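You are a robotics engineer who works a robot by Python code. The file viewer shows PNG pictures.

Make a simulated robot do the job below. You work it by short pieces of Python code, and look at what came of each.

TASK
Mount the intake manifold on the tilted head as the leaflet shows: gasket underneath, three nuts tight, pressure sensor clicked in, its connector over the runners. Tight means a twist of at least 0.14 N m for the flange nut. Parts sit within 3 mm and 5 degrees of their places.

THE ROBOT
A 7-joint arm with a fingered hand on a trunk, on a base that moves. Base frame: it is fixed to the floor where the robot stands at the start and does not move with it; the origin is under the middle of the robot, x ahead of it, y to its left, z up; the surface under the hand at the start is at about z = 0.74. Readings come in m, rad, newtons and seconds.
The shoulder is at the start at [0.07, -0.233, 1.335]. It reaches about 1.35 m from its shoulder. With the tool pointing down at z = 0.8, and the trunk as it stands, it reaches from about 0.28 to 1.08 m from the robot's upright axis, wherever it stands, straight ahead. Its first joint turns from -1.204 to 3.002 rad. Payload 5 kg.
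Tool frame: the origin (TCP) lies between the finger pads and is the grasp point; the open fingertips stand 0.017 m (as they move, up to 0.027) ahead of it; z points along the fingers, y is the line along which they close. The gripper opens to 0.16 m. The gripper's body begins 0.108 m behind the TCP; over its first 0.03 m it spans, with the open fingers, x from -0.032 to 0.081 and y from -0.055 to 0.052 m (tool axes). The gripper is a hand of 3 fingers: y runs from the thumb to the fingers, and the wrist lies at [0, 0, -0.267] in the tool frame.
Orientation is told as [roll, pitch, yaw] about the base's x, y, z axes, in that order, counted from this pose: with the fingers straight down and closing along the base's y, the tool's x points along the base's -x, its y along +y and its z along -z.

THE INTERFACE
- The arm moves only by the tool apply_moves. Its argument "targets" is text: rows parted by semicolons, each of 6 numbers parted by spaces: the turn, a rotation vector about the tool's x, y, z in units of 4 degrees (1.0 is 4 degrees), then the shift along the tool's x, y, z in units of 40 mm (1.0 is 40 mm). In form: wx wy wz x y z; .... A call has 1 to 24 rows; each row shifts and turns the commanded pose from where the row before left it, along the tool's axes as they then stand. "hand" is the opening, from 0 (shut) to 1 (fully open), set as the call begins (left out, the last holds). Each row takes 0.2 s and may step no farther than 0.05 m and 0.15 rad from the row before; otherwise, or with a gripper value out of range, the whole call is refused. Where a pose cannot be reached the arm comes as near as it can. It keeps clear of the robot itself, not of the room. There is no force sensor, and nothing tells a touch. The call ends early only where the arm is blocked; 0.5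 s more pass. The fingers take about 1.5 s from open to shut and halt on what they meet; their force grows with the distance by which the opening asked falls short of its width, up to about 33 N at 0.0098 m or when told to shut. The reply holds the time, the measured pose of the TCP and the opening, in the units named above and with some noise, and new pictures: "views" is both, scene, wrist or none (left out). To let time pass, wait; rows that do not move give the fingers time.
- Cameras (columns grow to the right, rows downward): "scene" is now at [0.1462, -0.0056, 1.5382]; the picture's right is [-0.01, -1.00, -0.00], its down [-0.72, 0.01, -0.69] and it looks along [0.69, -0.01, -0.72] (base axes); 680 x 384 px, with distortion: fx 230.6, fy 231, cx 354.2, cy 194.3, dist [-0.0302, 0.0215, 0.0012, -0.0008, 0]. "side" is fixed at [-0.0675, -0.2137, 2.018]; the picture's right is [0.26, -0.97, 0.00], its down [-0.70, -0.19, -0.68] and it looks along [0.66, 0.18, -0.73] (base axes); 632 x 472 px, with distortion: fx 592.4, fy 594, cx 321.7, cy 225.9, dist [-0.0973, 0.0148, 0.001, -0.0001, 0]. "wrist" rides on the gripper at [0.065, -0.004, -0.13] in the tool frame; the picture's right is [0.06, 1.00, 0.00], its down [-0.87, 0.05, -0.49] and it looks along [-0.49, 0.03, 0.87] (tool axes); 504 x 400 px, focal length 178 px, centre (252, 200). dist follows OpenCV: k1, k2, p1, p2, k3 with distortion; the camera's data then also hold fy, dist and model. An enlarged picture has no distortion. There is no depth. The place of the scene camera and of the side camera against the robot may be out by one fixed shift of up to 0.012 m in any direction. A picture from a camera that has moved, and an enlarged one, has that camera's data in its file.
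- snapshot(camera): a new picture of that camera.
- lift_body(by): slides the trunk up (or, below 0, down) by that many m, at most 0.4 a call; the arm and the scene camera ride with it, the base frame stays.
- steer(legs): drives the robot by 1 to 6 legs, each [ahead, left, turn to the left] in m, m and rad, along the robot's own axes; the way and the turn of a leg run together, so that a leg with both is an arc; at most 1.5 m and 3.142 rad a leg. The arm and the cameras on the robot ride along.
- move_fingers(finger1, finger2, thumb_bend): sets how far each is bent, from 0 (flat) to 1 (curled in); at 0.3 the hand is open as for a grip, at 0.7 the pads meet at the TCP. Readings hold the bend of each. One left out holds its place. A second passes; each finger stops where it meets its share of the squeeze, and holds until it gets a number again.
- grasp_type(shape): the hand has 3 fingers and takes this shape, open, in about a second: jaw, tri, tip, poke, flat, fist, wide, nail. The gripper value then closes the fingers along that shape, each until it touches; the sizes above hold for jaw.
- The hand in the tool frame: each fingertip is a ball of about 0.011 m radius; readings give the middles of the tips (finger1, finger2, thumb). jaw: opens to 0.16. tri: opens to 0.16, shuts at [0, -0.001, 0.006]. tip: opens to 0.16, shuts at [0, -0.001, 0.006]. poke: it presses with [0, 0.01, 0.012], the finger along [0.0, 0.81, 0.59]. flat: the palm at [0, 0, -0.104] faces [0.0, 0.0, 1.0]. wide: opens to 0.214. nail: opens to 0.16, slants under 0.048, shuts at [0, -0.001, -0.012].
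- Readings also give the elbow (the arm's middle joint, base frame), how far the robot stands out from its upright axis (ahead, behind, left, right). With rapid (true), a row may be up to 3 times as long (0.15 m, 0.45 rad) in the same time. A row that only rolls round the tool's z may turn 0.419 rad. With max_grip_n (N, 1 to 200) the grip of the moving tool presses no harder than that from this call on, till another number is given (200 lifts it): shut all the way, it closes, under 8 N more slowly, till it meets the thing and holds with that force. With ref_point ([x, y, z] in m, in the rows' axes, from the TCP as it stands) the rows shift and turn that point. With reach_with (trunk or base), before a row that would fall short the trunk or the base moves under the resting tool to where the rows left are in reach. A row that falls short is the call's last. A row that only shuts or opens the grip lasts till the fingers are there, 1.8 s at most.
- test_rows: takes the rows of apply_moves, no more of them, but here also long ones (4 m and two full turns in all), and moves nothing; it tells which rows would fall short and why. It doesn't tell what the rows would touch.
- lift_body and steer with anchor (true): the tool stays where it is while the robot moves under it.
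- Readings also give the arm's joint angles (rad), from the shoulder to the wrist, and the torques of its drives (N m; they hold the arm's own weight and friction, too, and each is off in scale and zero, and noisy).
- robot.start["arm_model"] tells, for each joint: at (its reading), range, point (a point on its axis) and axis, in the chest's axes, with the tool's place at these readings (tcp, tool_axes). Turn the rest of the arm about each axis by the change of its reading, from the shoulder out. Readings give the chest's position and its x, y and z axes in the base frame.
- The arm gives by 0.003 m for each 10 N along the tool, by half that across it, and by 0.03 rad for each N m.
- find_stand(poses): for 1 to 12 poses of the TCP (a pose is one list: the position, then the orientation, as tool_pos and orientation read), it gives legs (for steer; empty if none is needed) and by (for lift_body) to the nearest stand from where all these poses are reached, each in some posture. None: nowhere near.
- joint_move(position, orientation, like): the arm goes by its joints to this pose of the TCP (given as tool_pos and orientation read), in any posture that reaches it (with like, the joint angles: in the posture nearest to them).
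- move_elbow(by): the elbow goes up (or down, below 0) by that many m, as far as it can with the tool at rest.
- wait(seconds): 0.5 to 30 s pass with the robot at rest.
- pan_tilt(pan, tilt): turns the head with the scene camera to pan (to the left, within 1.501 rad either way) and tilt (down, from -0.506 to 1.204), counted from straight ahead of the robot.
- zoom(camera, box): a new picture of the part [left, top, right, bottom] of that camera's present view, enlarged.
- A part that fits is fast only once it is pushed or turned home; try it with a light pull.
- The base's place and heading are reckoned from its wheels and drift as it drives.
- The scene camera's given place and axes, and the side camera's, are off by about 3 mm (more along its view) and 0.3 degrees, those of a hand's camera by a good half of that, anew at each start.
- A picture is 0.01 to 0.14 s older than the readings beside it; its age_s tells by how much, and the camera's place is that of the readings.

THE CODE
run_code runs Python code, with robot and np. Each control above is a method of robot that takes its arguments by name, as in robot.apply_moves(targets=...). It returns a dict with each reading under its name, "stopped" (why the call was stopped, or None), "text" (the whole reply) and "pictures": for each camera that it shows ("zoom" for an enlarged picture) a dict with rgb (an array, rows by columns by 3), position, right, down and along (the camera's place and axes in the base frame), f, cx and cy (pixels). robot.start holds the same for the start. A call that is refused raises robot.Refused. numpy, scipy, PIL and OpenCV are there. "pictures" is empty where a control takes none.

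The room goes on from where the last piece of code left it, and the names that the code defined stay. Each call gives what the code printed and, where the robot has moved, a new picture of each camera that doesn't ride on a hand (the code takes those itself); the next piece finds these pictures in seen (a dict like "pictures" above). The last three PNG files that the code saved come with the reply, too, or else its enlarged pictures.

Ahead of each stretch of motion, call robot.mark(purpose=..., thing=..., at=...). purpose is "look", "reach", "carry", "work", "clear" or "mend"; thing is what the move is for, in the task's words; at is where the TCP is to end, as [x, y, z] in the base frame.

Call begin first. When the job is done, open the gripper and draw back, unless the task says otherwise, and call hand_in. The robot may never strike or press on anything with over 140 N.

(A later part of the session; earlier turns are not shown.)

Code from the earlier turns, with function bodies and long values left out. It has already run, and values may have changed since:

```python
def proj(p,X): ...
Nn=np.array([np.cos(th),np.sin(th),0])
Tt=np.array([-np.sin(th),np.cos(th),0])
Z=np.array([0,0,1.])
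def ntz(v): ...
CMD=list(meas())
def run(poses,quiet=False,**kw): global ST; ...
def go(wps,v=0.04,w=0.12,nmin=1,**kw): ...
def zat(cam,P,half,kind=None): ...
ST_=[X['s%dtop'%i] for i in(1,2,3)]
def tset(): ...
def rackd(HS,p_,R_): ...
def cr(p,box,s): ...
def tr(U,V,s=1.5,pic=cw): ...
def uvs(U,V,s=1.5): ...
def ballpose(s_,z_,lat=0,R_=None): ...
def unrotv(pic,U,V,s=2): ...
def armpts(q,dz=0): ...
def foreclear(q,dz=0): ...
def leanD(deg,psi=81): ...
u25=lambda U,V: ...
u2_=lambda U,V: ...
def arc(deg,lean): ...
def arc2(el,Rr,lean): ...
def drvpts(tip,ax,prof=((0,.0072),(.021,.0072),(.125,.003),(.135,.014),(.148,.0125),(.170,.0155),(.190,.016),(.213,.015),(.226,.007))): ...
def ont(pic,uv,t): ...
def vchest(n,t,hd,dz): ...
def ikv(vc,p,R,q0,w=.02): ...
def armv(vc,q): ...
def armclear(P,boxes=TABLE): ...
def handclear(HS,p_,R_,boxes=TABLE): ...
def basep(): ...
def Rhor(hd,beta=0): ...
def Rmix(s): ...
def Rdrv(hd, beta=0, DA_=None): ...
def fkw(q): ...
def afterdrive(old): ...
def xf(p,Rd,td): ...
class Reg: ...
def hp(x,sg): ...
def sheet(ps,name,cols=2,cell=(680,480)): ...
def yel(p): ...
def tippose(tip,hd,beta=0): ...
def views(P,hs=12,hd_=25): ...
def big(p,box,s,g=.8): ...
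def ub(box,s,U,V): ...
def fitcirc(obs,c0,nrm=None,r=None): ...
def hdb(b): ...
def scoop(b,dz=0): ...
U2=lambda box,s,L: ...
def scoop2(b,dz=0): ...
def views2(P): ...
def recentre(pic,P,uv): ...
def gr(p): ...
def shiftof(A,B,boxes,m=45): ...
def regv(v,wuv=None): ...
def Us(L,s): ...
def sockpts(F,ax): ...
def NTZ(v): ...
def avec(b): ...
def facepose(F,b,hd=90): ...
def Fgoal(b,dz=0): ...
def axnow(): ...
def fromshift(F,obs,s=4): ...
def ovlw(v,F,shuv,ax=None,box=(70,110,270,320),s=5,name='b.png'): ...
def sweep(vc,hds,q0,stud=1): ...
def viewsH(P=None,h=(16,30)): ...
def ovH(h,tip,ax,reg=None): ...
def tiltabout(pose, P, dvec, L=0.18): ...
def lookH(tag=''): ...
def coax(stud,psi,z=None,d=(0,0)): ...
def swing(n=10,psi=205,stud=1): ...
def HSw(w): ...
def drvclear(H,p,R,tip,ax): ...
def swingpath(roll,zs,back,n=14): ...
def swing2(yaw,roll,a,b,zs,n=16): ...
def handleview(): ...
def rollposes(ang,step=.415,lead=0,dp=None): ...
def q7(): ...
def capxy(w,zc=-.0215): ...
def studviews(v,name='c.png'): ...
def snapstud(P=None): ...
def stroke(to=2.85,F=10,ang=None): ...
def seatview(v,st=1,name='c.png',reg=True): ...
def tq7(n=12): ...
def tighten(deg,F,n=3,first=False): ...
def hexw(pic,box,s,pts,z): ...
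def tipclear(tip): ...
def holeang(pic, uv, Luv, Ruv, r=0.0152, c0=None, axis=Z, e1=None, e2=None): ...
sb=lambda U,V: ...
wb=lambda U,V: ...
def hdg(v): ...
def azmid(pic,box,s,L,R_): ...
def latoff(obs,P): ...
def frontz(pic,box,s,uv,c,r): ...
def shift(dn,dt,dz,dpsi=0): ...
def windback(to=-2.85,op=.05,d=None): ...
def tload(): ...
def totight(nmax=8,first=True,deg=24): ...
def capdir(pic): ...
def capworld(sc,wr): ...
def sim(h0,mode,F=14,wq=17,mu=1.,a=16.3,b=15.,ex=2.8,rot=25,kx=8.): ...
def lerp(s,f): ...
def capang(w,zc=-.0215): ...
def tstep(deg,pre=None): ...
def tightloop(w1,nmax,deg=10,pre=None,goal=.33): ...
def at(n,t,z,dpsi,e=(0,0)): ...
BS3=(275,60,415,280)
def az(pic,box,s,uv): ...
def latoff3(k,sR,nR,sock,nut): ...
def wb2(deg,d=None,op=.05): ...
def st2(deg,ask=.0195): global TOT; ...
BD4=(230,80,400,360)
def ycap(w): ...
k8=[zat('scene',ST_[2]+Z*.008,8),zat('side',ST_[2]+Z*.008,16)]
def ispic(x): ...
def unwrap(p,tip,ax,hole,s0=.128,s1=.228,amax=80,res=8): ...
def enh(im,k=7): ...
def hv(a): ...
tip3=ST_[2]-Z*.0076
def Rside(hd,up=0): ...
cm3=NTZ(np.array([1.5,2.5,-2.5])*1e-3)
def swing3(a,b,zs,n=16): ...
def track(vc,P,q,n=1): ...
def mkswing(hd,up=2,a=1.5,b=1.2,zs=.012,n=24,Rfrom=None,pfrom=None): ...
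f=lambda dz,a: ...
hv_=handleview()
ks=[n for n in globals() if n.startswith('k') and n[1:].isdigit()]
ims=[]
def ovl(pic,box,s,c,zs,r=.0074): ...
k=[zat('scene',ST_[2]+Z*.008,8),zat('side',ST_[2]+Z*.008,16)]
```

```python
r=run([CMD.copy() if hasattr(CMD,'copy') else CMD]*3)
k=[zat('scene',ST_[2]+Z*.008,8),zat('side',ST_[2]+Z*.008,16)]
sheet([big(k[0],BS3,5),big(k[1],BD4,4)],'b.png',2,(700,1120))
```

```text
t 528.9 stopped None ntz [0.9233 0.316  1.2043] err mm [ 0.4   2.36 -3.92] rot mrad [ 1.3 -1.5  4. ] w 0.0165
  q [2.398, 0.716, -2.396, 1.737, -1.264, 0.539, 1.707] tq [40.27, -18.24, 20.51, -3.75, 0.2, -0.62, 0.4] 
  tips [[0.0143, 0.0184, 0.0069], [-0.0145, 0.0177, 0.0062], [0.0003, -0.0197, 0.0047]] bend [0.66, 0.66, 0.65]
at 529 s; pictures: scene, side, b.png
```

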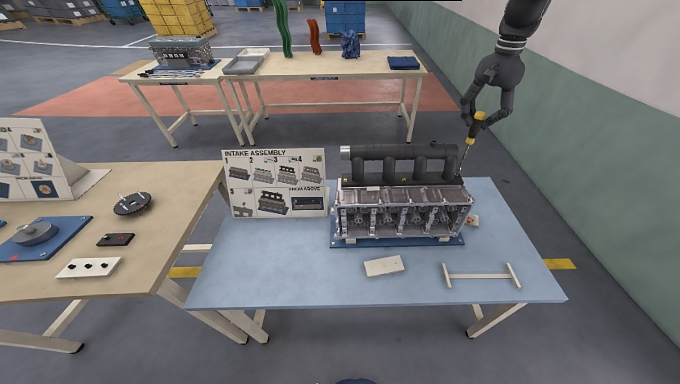

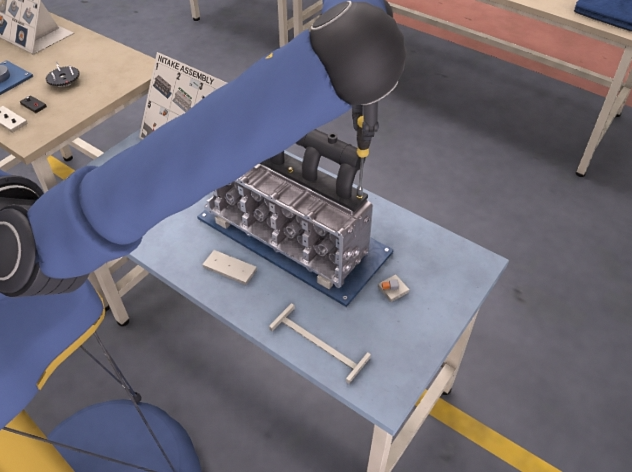

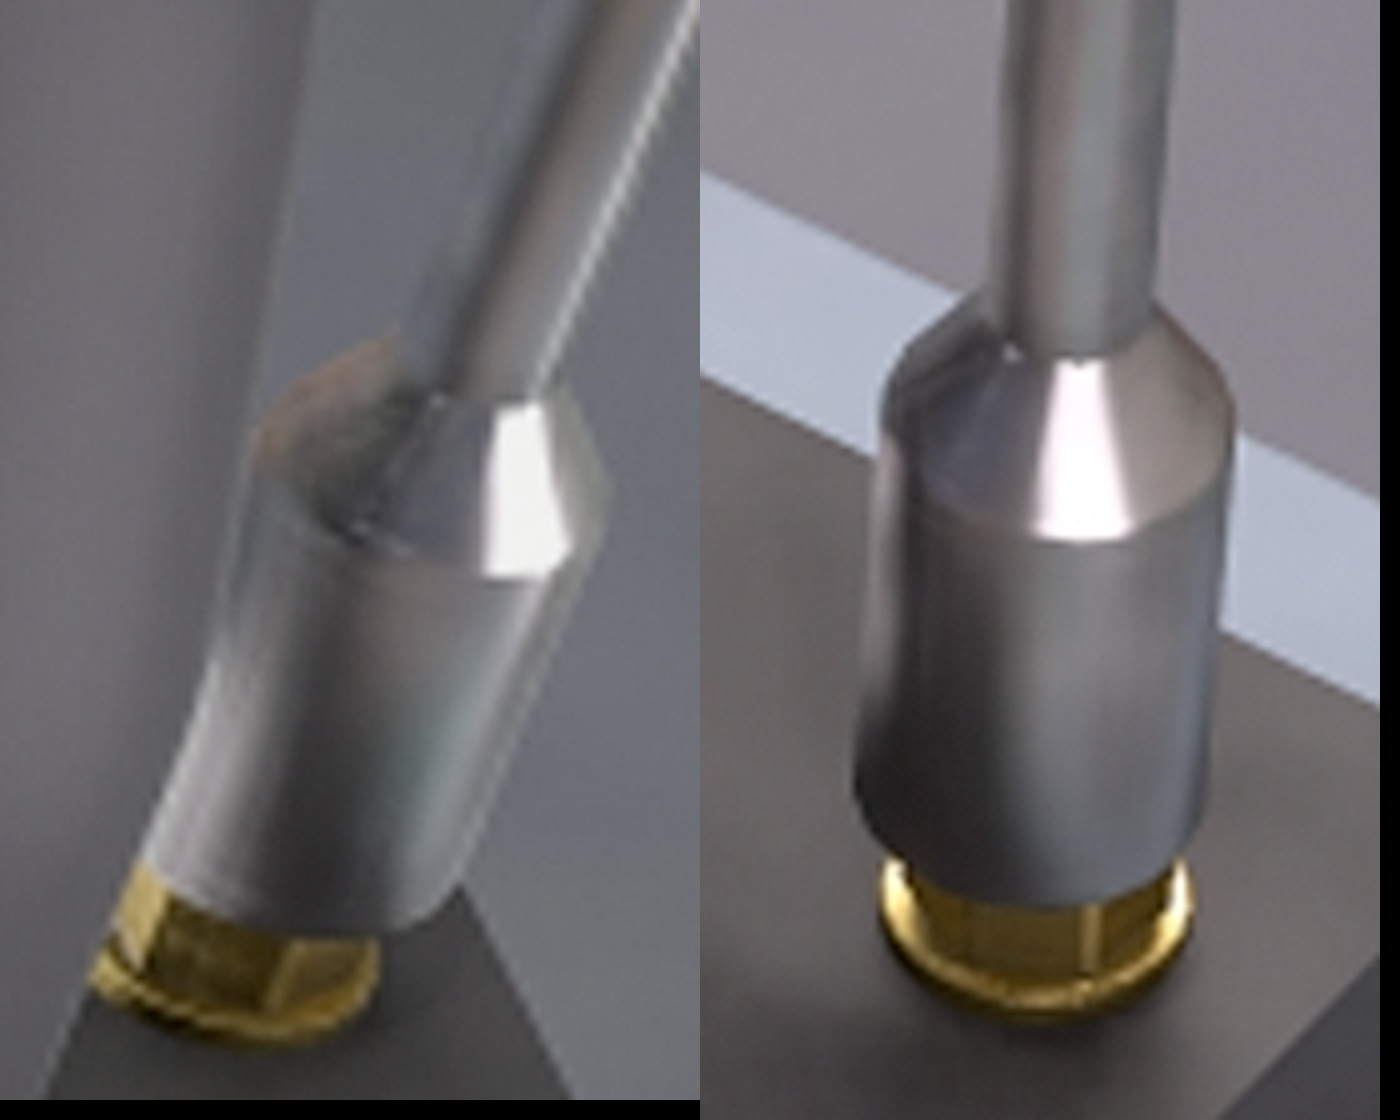

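```python
r=go([shift(0,0,1.6)],v=.004,nmin=2)
k=[zat('scene',ST_[2]+Z*.008,8),zat('side',ST_[2]+Z*.008,16)]
sheet([big(k[0],BS3,5),big(k[1],BD4,4)],'b.png',2,(700,1120))
```

```text
t 529.6 stopped None ntz [0.9228 0.3158 1.2058] err mm [-0.14  2.08 -4.02] rot mrad [ 1.3 -1.5  4. ] w 0.0165
  q [2.4, 0.716, -2.395, 1.737, -1.267, 0.543, 1.707] tq [40.28, -18.12, 21.26, -4.16, 0.11, -0.3, 0.5] 
  tips [[0.0143, 0.0184, 0.0069], [-0.0145, 0.0177, 0.0062], [0.0003, -0.0197, 0.0047]] bend [0.66, 0.66, 0.65]
at 530 s; pictures: scene, side, b.png
```

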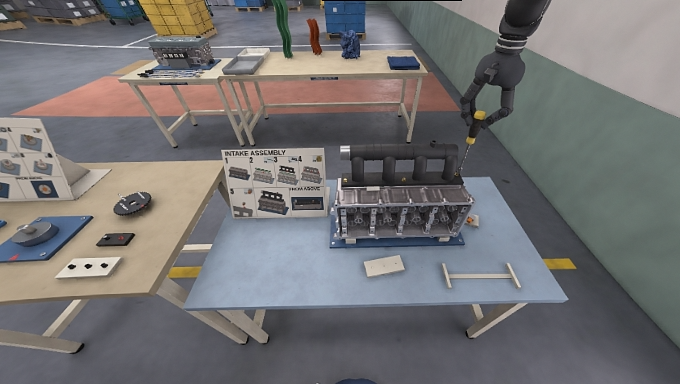

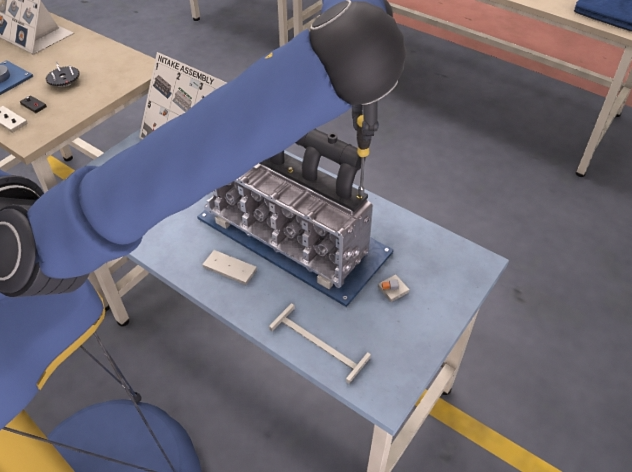

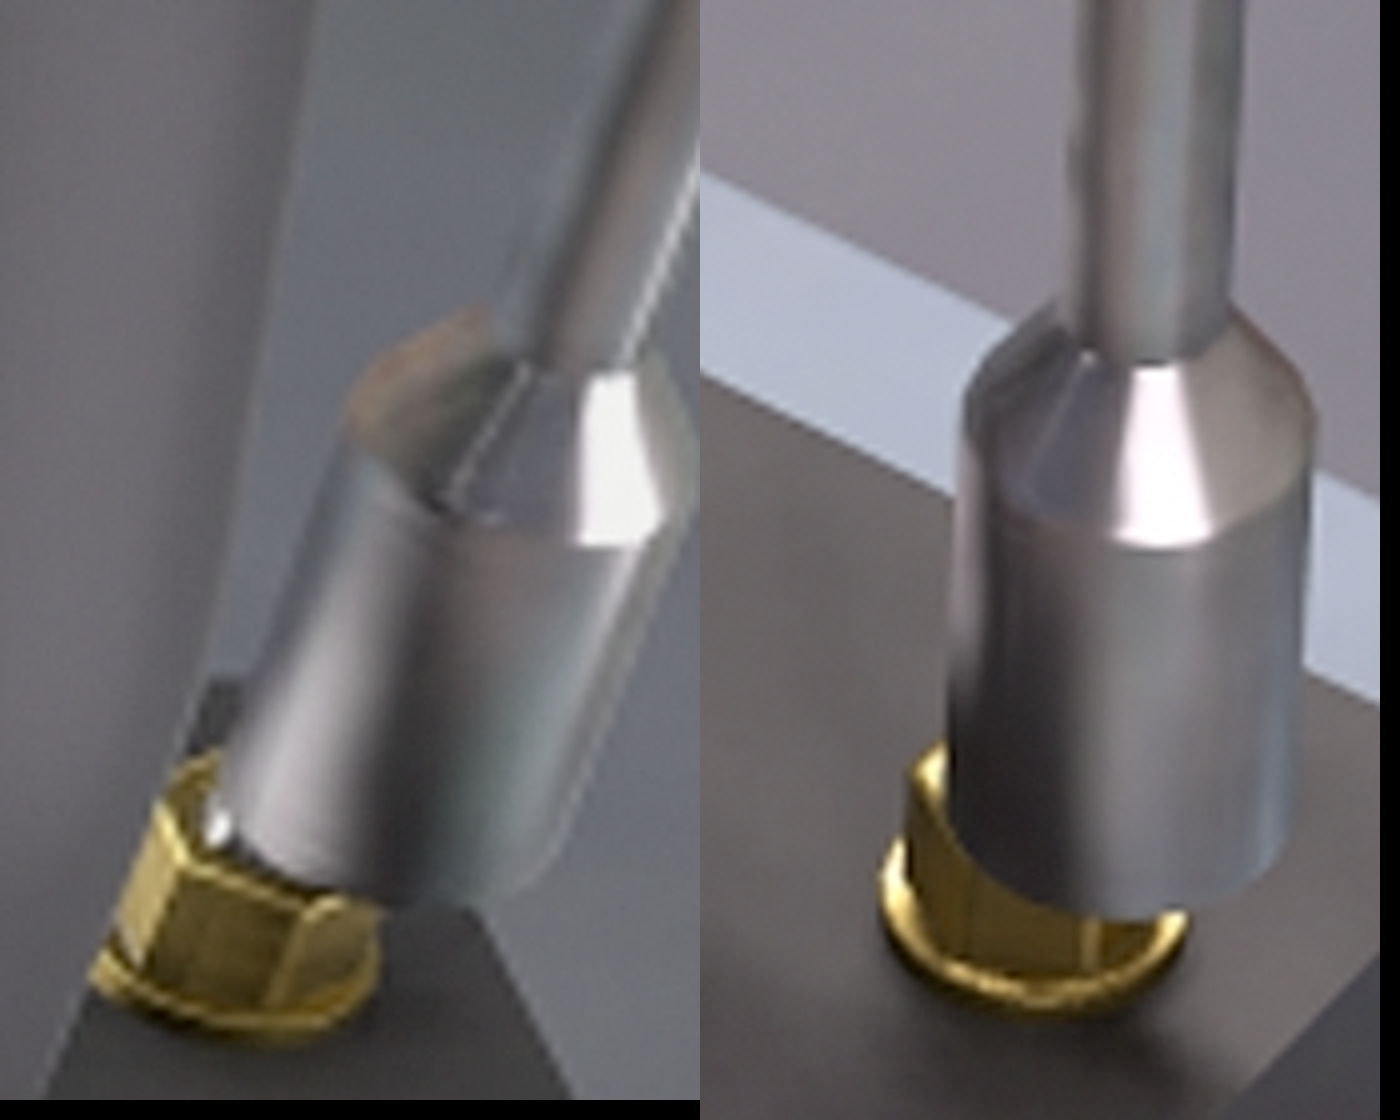

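```python
o=latoff3(k,(560,850),(381,968),((247,790),(598,800)),((181,888),(495,895)));print(o)
c=ST_[2]+NTZ(np.array([o[0],o[1],0])*1e-3)
print(frontz(k[1],BD4,4,(420,918),c,.0074), frontz(k[0],BS3,5,(410,910),c,.0074))
hv2=handleview()
hs=[zat('scene',CMD[0],30),zat('side',CMD[0],55)]
from PIL import Image
sheet([Image.fromarray(hv_[0]['rgb']),Image.fromarray(hv2[0]['rgb']),Image.fromarray(hs[0]['rgb']),Image.fromarray(hs[1]['rgb'])],'b.png',2,(800,620))
```

```text
[-4.22 -3.28] 14.732076959978901 13.217712681562501
[-0.93   -4.3989]
1.0064678538724103 1.005891842885206
at 530 s; pictures: b.png
```

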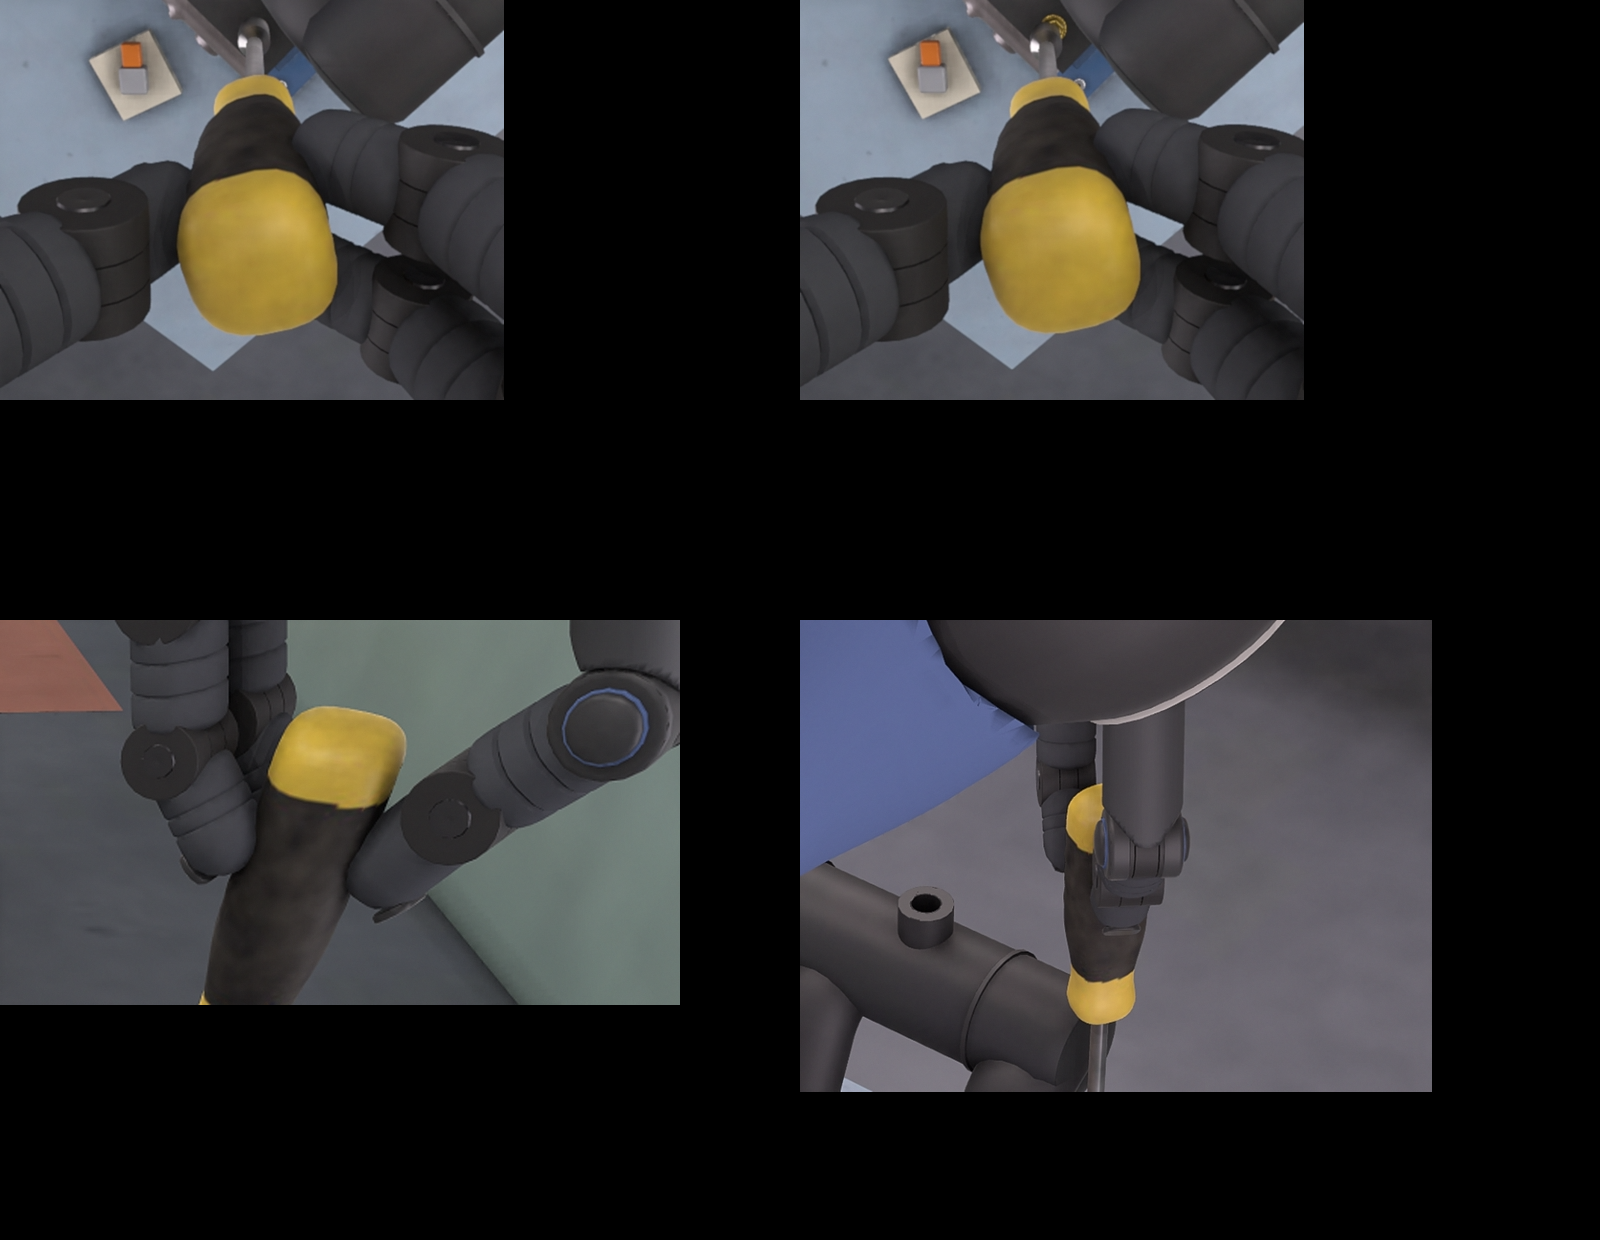

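```python
r=go([shift(.6,3.8,.5)],v=.002,nmin=2)
k=[zat('scene',ST_[2]+Z*.008,8),zat('side',ST_[2]+Z*.008,16)]
sheet([big(k[0],BS3,5),big(k[1],BD4,4)],'b.png',2,(700,1120))
```

```text
t 530.3 stopped None ntz [0.9253 0.3196 1.2082] err mm [ 1.8   2.14 -2.12] rot mrad [-0.8 -0.6  4. ] w 0.0163
  q [2.398, 0.71, -2.389, 1.737, -1.267, 0.543, 1.712] tq [40.98, -17.0, 21.74, -4.69, 0.25, -0.46, 0.35] 
  tips [[0.0143, 0.0184, 0.0069], [-0.0145, 0.0177, 0.0062], [0.0003, -0.0197, 0.0047]] bend [0.66, 0.66, 0.65]
at 530 s; pictures: scene, side, b.png
```

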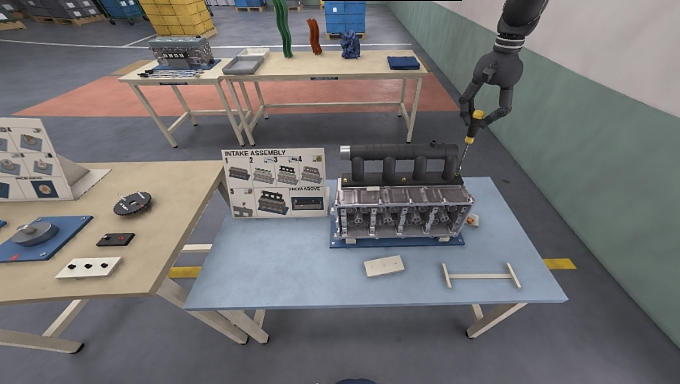

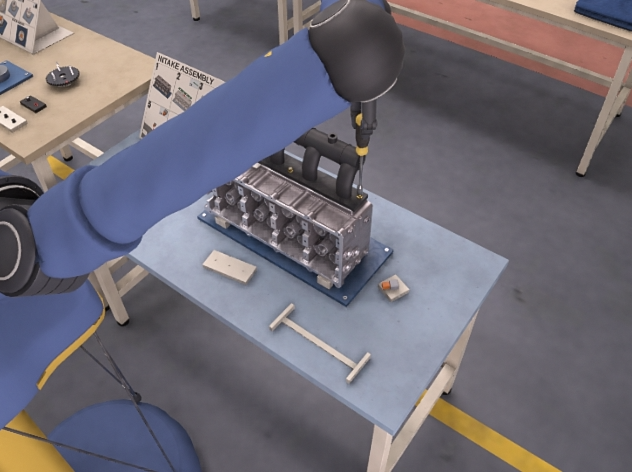

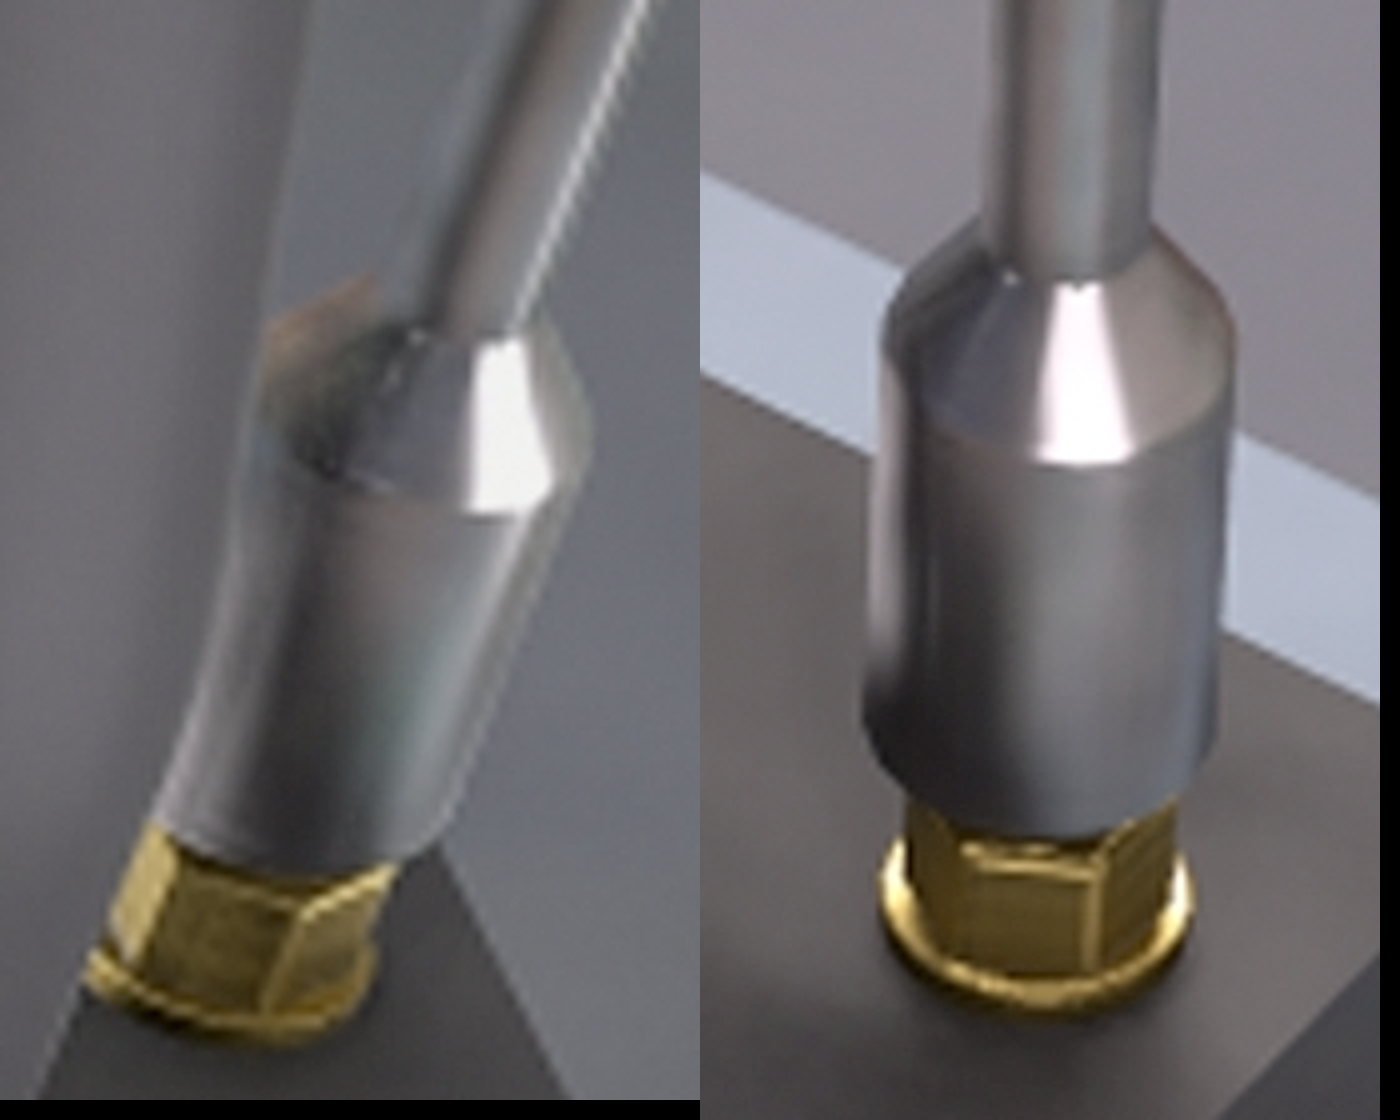

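```python
o=latoff3(k,(458,800),(377,968),((163,712),(518,725)),((181,888),(495,895)));print(o)
print(latoff3(k8,(437,880),(377,968),((163,860),(515,870)),((181,888),(495,895))))
c=ST_[2]+NTZ(np.array([o[0],o[1],0])*1e-3)
print(frontz(k[1],BD4,4,(340,836),c,.0074), frontz(k[0],BS3,5,(310,874),c,.0074))
```

```text
[0.42 0.36] 14.882532436477975 13.217712681562501
[0.0636 0.4566]
[-0.09  0.03] 14.811604976081538 13.217712681562501
[-0.1151 -0.035 ]
1.007693295368053 1.0074065073964884
at 530 s; pictures: none, as the robot has not moved
```

```python
r=go([shift(0,-.1,-2.8)],v=.002,nmin=2)
k=[zat('scene',ST_[2]+Z*.008,8),zat('side',ST_[2]+Z*.008,16)]
sheet([big(k[0],BS3,5),big(k[1],BD4,4)],'b.png',2,(700,1120))
```

```text
t 531.0 stopped None ntz [0.9223 0.3178 1.206 ] err mm [-1.19  0.44 -1.52] rot mrad [ 1.3 -1.5  4. ] w 0.0163
  q [2.398, 0.716, -2.389, 1.742, -1.267, 0.539, 1.714] tq [40.25, -16.19, 20.81, -4.24, 0.36, -0.5, 0.38] 
  tips [[0.0143, 0.0184, 0.0069], [-0.0145, 0.0177, 0.0062], [0.0003, -0.0197, 0.0047]] bend [0.66, 0.66, 0.65]
at 531 s; pictures: scene, side, b.png
```

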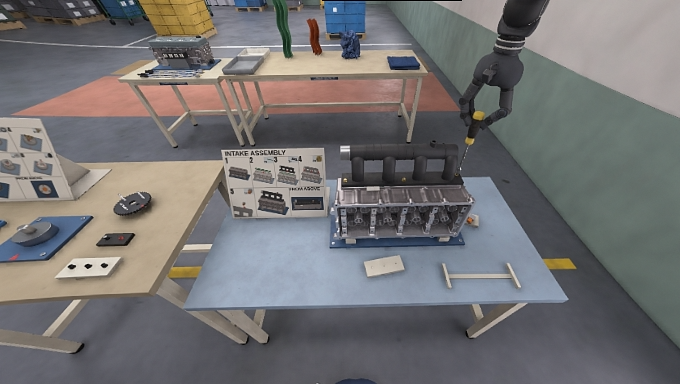

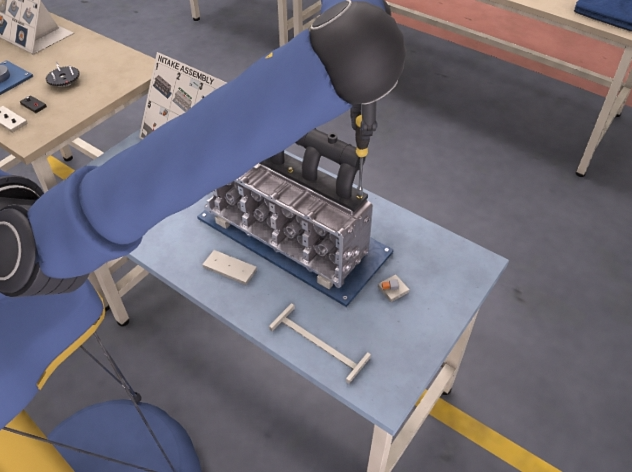

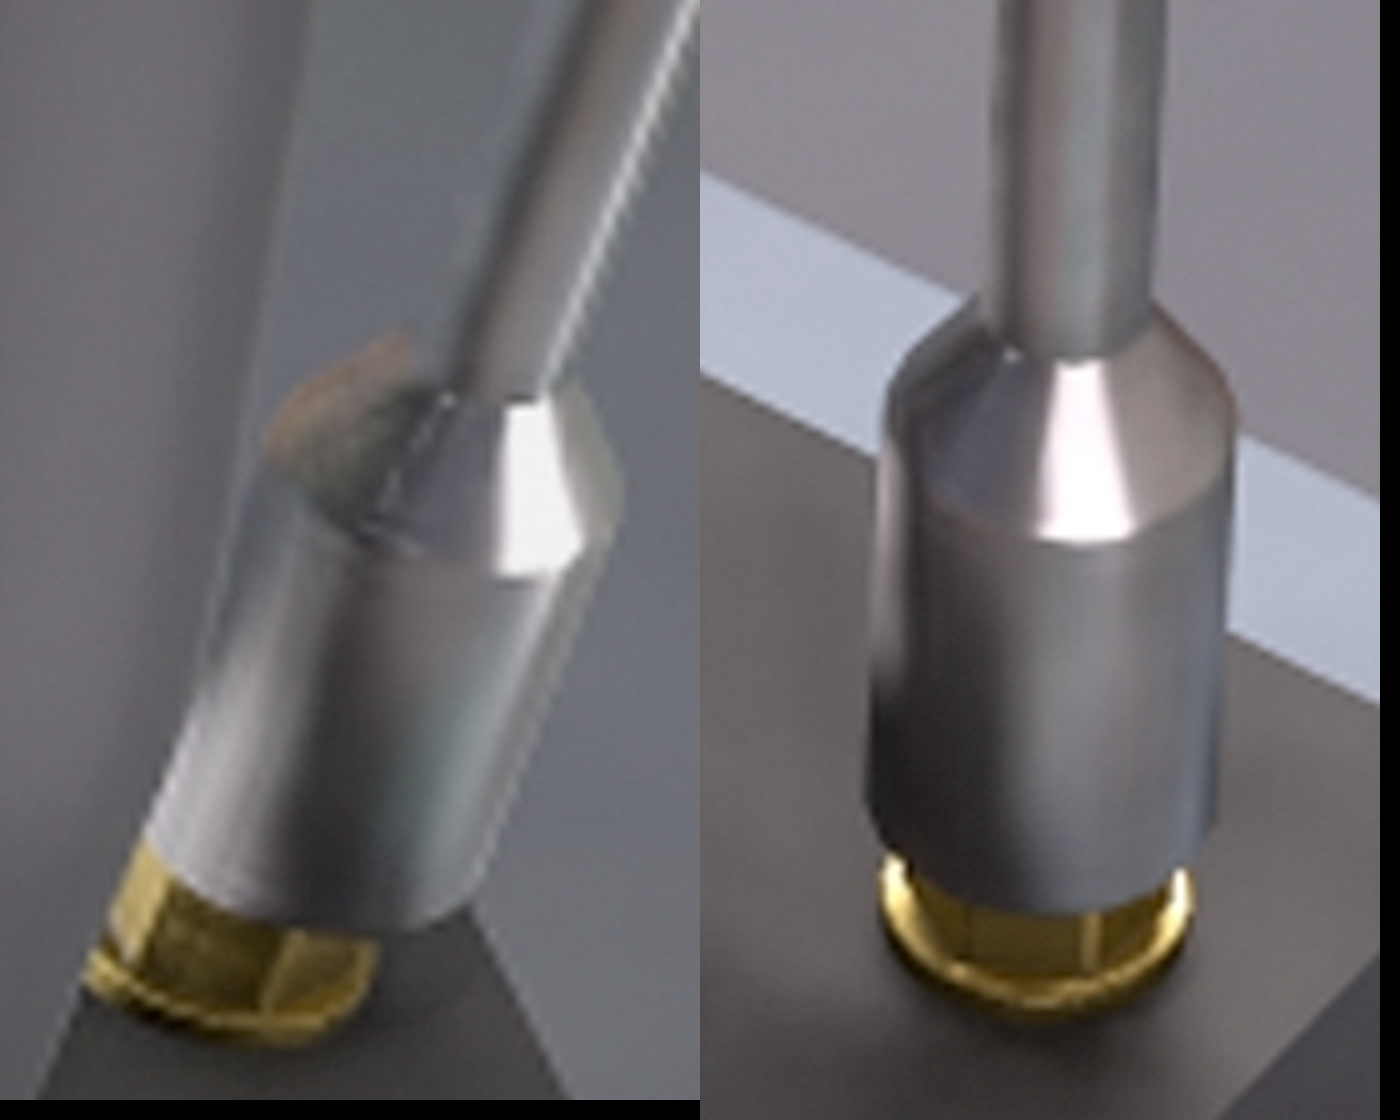

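```python
o=latoff3(k,(492,860),(377,968),((167,790),(519,800)),((181,888),(495,895)));print(o)
c=ST_[2]+NTZ(np.array([o[0],o[1],0])*1e-3)
print(frontz(k[1],BD4,4,(340,913),c,.0074), frontz(k[0],BS3,5,(335,930),c,.0074))
d=-(o-np.array([-.115,-.035]));print(d)
P=[shift(0,0,1.8),shift(d[0],d[1],3.6),shift(d[0],d[1],3.6),shift(d[0],d[1],2.3),shift(d[0],d[1],1.0)]
r=run(P)
k=[zat('scene',ST_[2]+Z*.008,8),zat('side',ST_[2]+Z*.008,16)]
sheet([big(k[0],BS3,5),big(k[1],BD4,4)],'b.png',2,(700,1120))
```

```text
[-1.9   0.05] 14.781364510732821 13.217712681562501
[-1.87   -1.0739]
1.005591000880729 1.005565421410576
[1.755  1.0389]
t 532.4 stopped None ntz [0.9249 0.3204 1.2069] err mm [-0.41  2.   -1.62] rot mrad [ 0.5 -2.2  4. ] w 0.0163
  q [2.395, 0.71, -2.388, 1.735, -1.267, 0.541, 1.714] tq [40.84, -18.19, 20.96, -4.62, 0.25, -0.38, 0.24] 
  tips [[0.0143, 0.0184, 0.0069], [-0.0145, 0.0177, 0.0062], [0.0003, -0.0197, 0.0047]] bend [0.66, 0.66, 0.65]
at 532 s; pictures: scene, side, b.png
```

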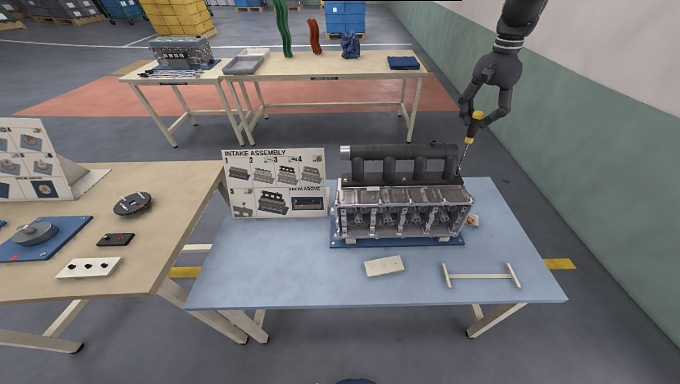

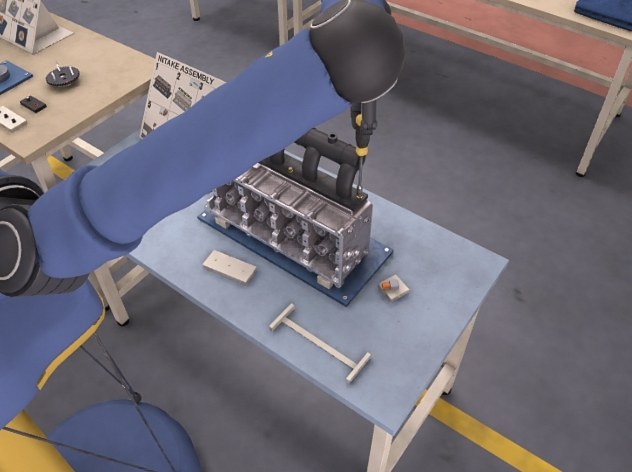

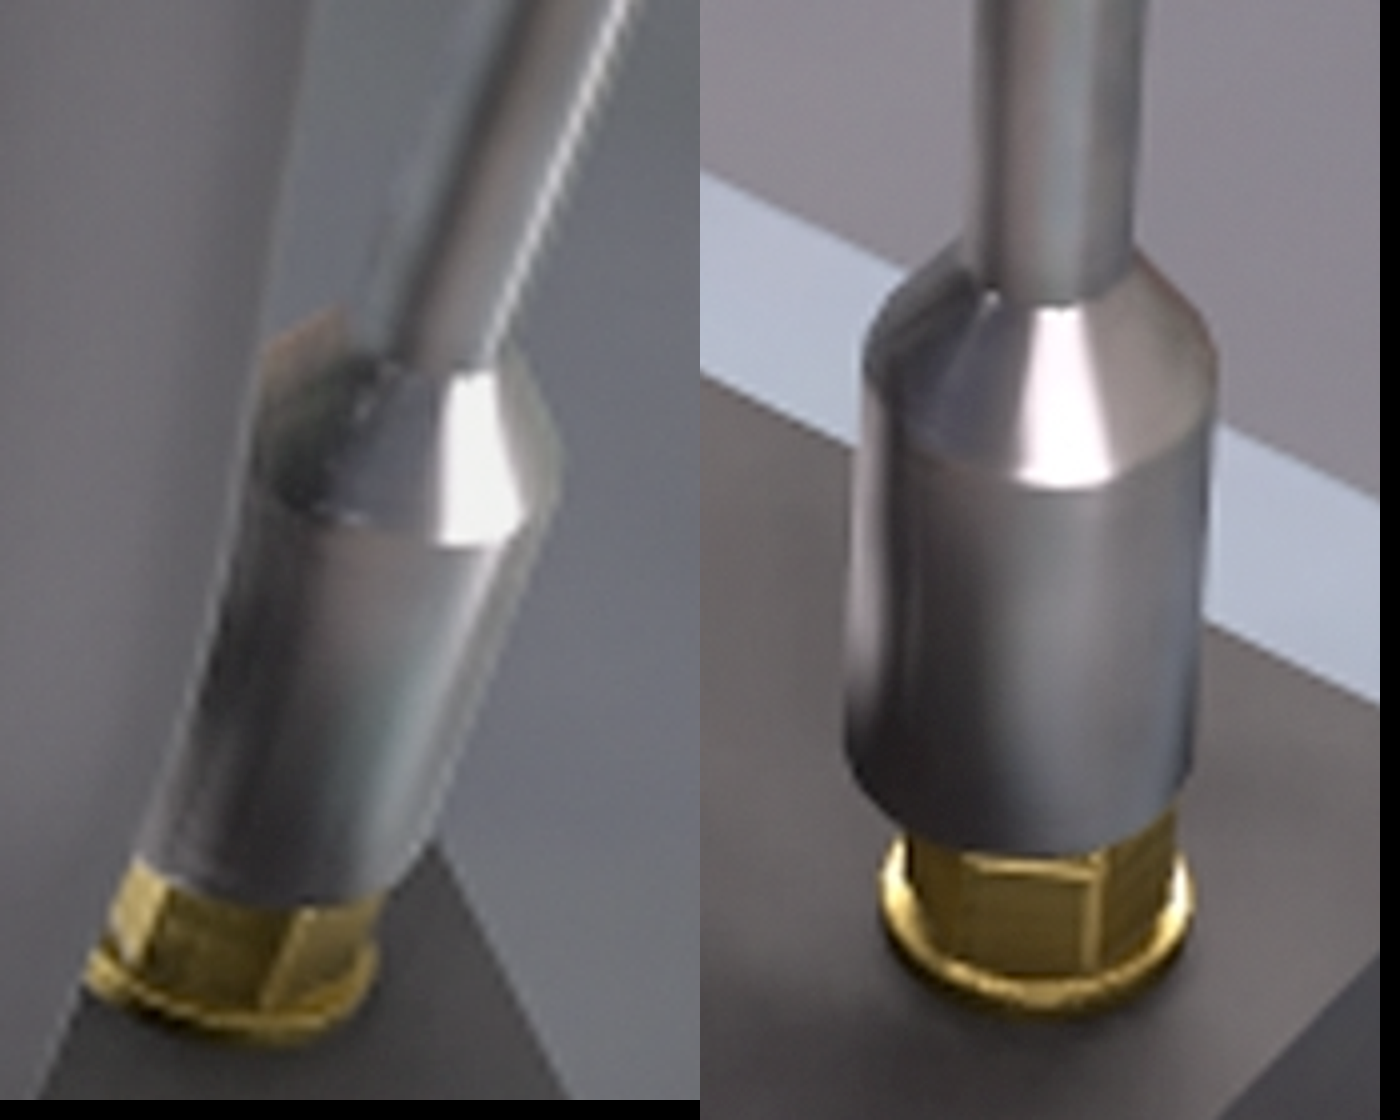

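```python
o=latoff3(k,(440,820),(377,968),((143,735),(497,745)),((181,888),(495,895)));print(o)
c=ST_[2]+NTZ(np.array([o[0],o[1],0])*1e-3)
print(frontz(k[1],BD4,4,(320,853),c,.0074), frontz(k[0],BS3,5,(290,905),c,.0074))
```

```text
[0.79 1.16] 14.843762995860123 13.217712681562501
[-0.3433  1.1467]
1.0066310327289256 1.0059415586130873
at 532 s; pictures: none, as the robot has not moved
```

```python
r=go([shift(.25,-.75,-1.2)],v=.002,nmin=2)
k=[zat('scene',ST_[2]+Z*.008,8),zat('side',ST_[2]+Z*.008,16)]
sheet([big(k[0],BS3,5),big(k[1],BD4,4)],'b.png',2,(700,1120))
```

```text
t 533.1 stopped None ntz [0.9246 0.3181 1.2055] err mm [-0.88  0.47 -1.82] rot mrad [ 1.3 -1.5  4. ] w 0.0163
  q [2.393, 0.712, -2.388, 1.737, -1.267, 0.539, 1.712] tq [41.05, -17.56, 21.11, -3.39, 0.07, -0.44, 0.37] 
  tips [[0.0143, 0.0184, 0.0069], [-0.0145, 0.0177, 0.0062], [0.0, -0.0211, 0.0053]] bend [0.65, 0.66, 0.65]
at 533 s; pictures: scene, side, b.png
```

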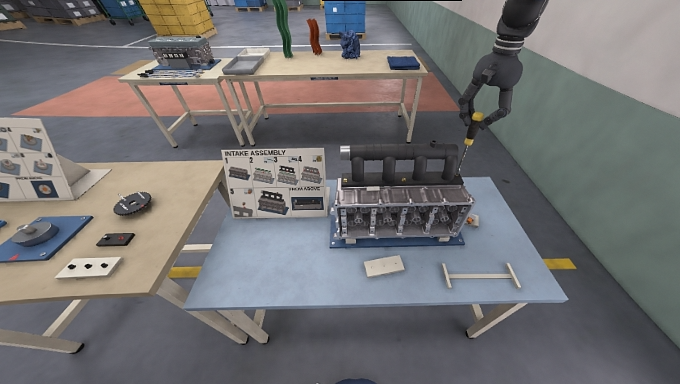

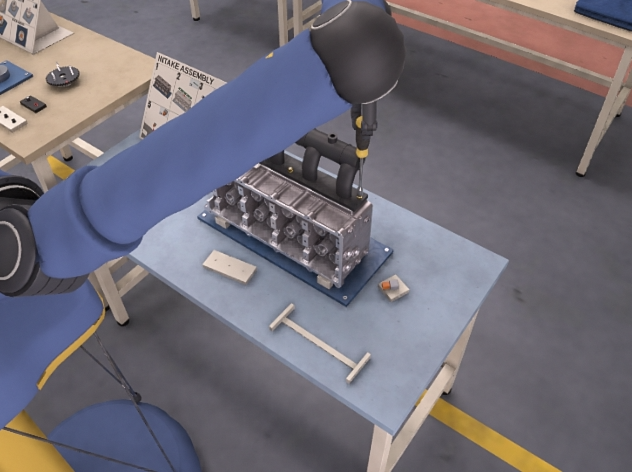

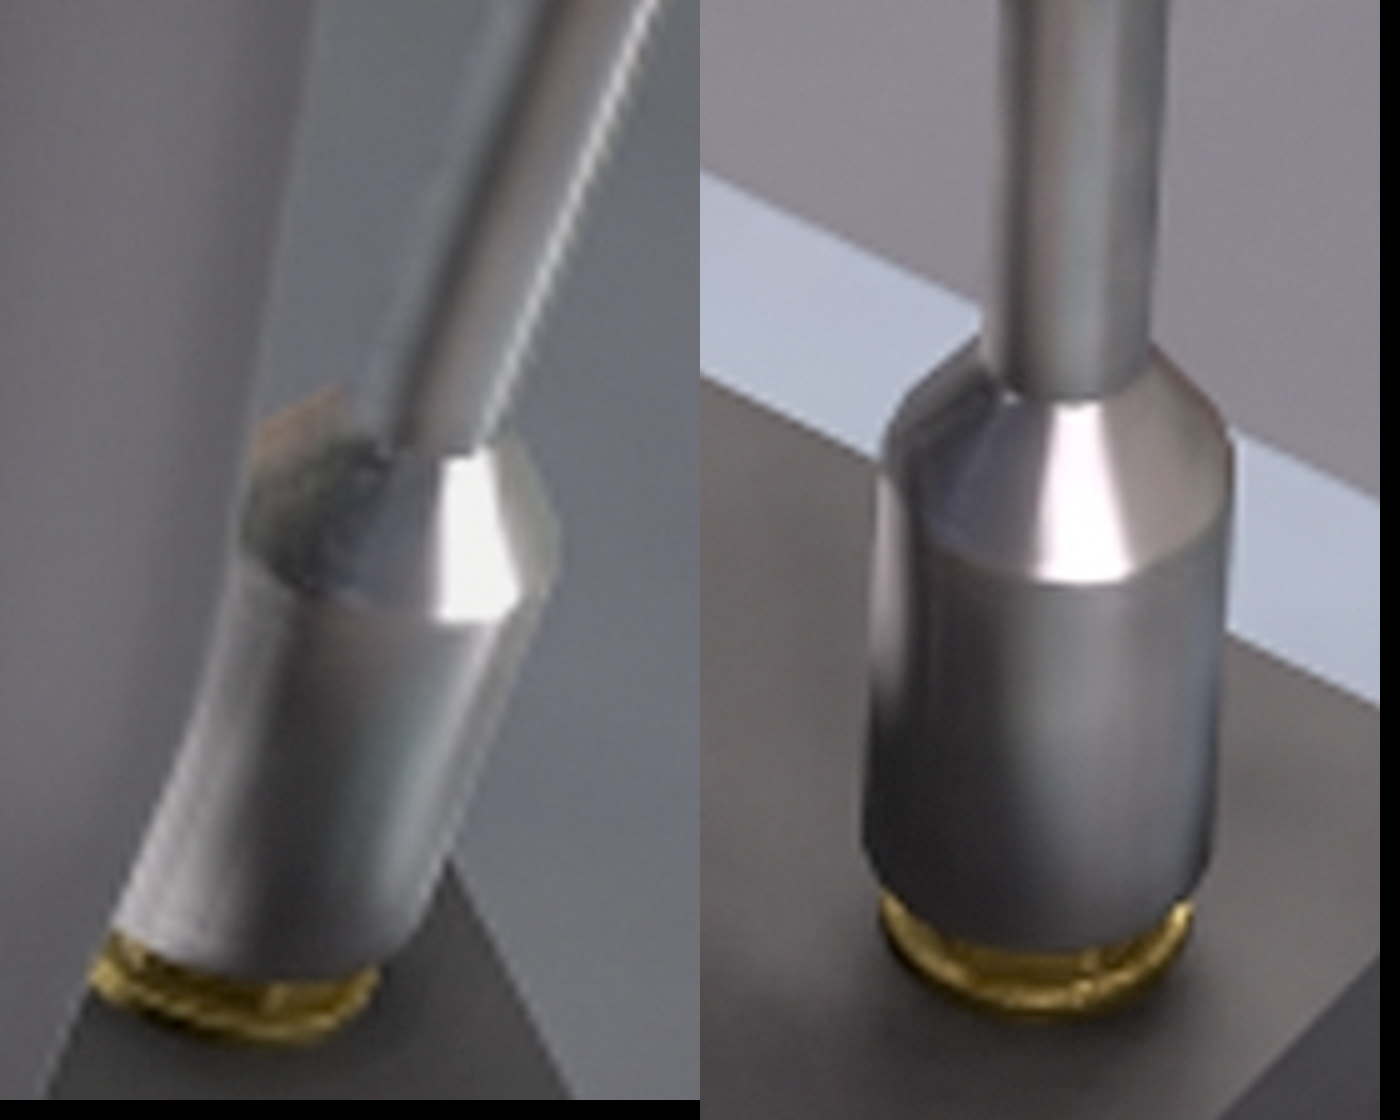

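```python
r=go([shift(0,0,-3.8)],v=.002,nmin=2)
k=[zat('scene',ST_[2]+Z*.008,8),zat('side',ST_[2]+Z*.008,16)]
sheet([big(k[0],BS3,5),big(k[1],BD4,4)],'b.png',2,(700,1120))
hv3=handleview()
hs=[zat('scene',ST_[2]+Z*.11,55),zat('side',ST_[2]+Z*.11,70)]
sheet([Image.fromarray(hv3[0]['rgb']),Image.fromarray(hs[0]['rgb']),Image.fromarray(hs[1]['rgb'])],'c.png',3,(660,480))
print(ntz(tip3),NTZ(cm3) if False else (cm3@Nn,cm3@Tt,cm3[2]))
```

```text
t 534.0 stopped None ntz [0.9242 0.3188 1.201 ] err mm [-1.29  1.08 -2.52] rot mrad [ 0.5 -2.2  4. ] w 0.0161
  q [2.388, 0.714, -2.386, 1.737, -1.265, 0.534, 1.716] tq [38.68, -18.87, 20.86, -3.23, 0.24, -0.64, 0.35] 
  tips [[0.0143, 0.0184, 0.0069], [-0.0145, 0.0177, 0.0062], [0.0, -0.0211, 0.0053]] bend [0.65, 0.66, 0.66]
[0.923  0.3188 0.9975] (np.float64(0.0014999999999999998), np.float64(0.0025000000000000005), np.float64(-0.0025))
at 534 s; pictures: scene, side, b.png, c.png
```

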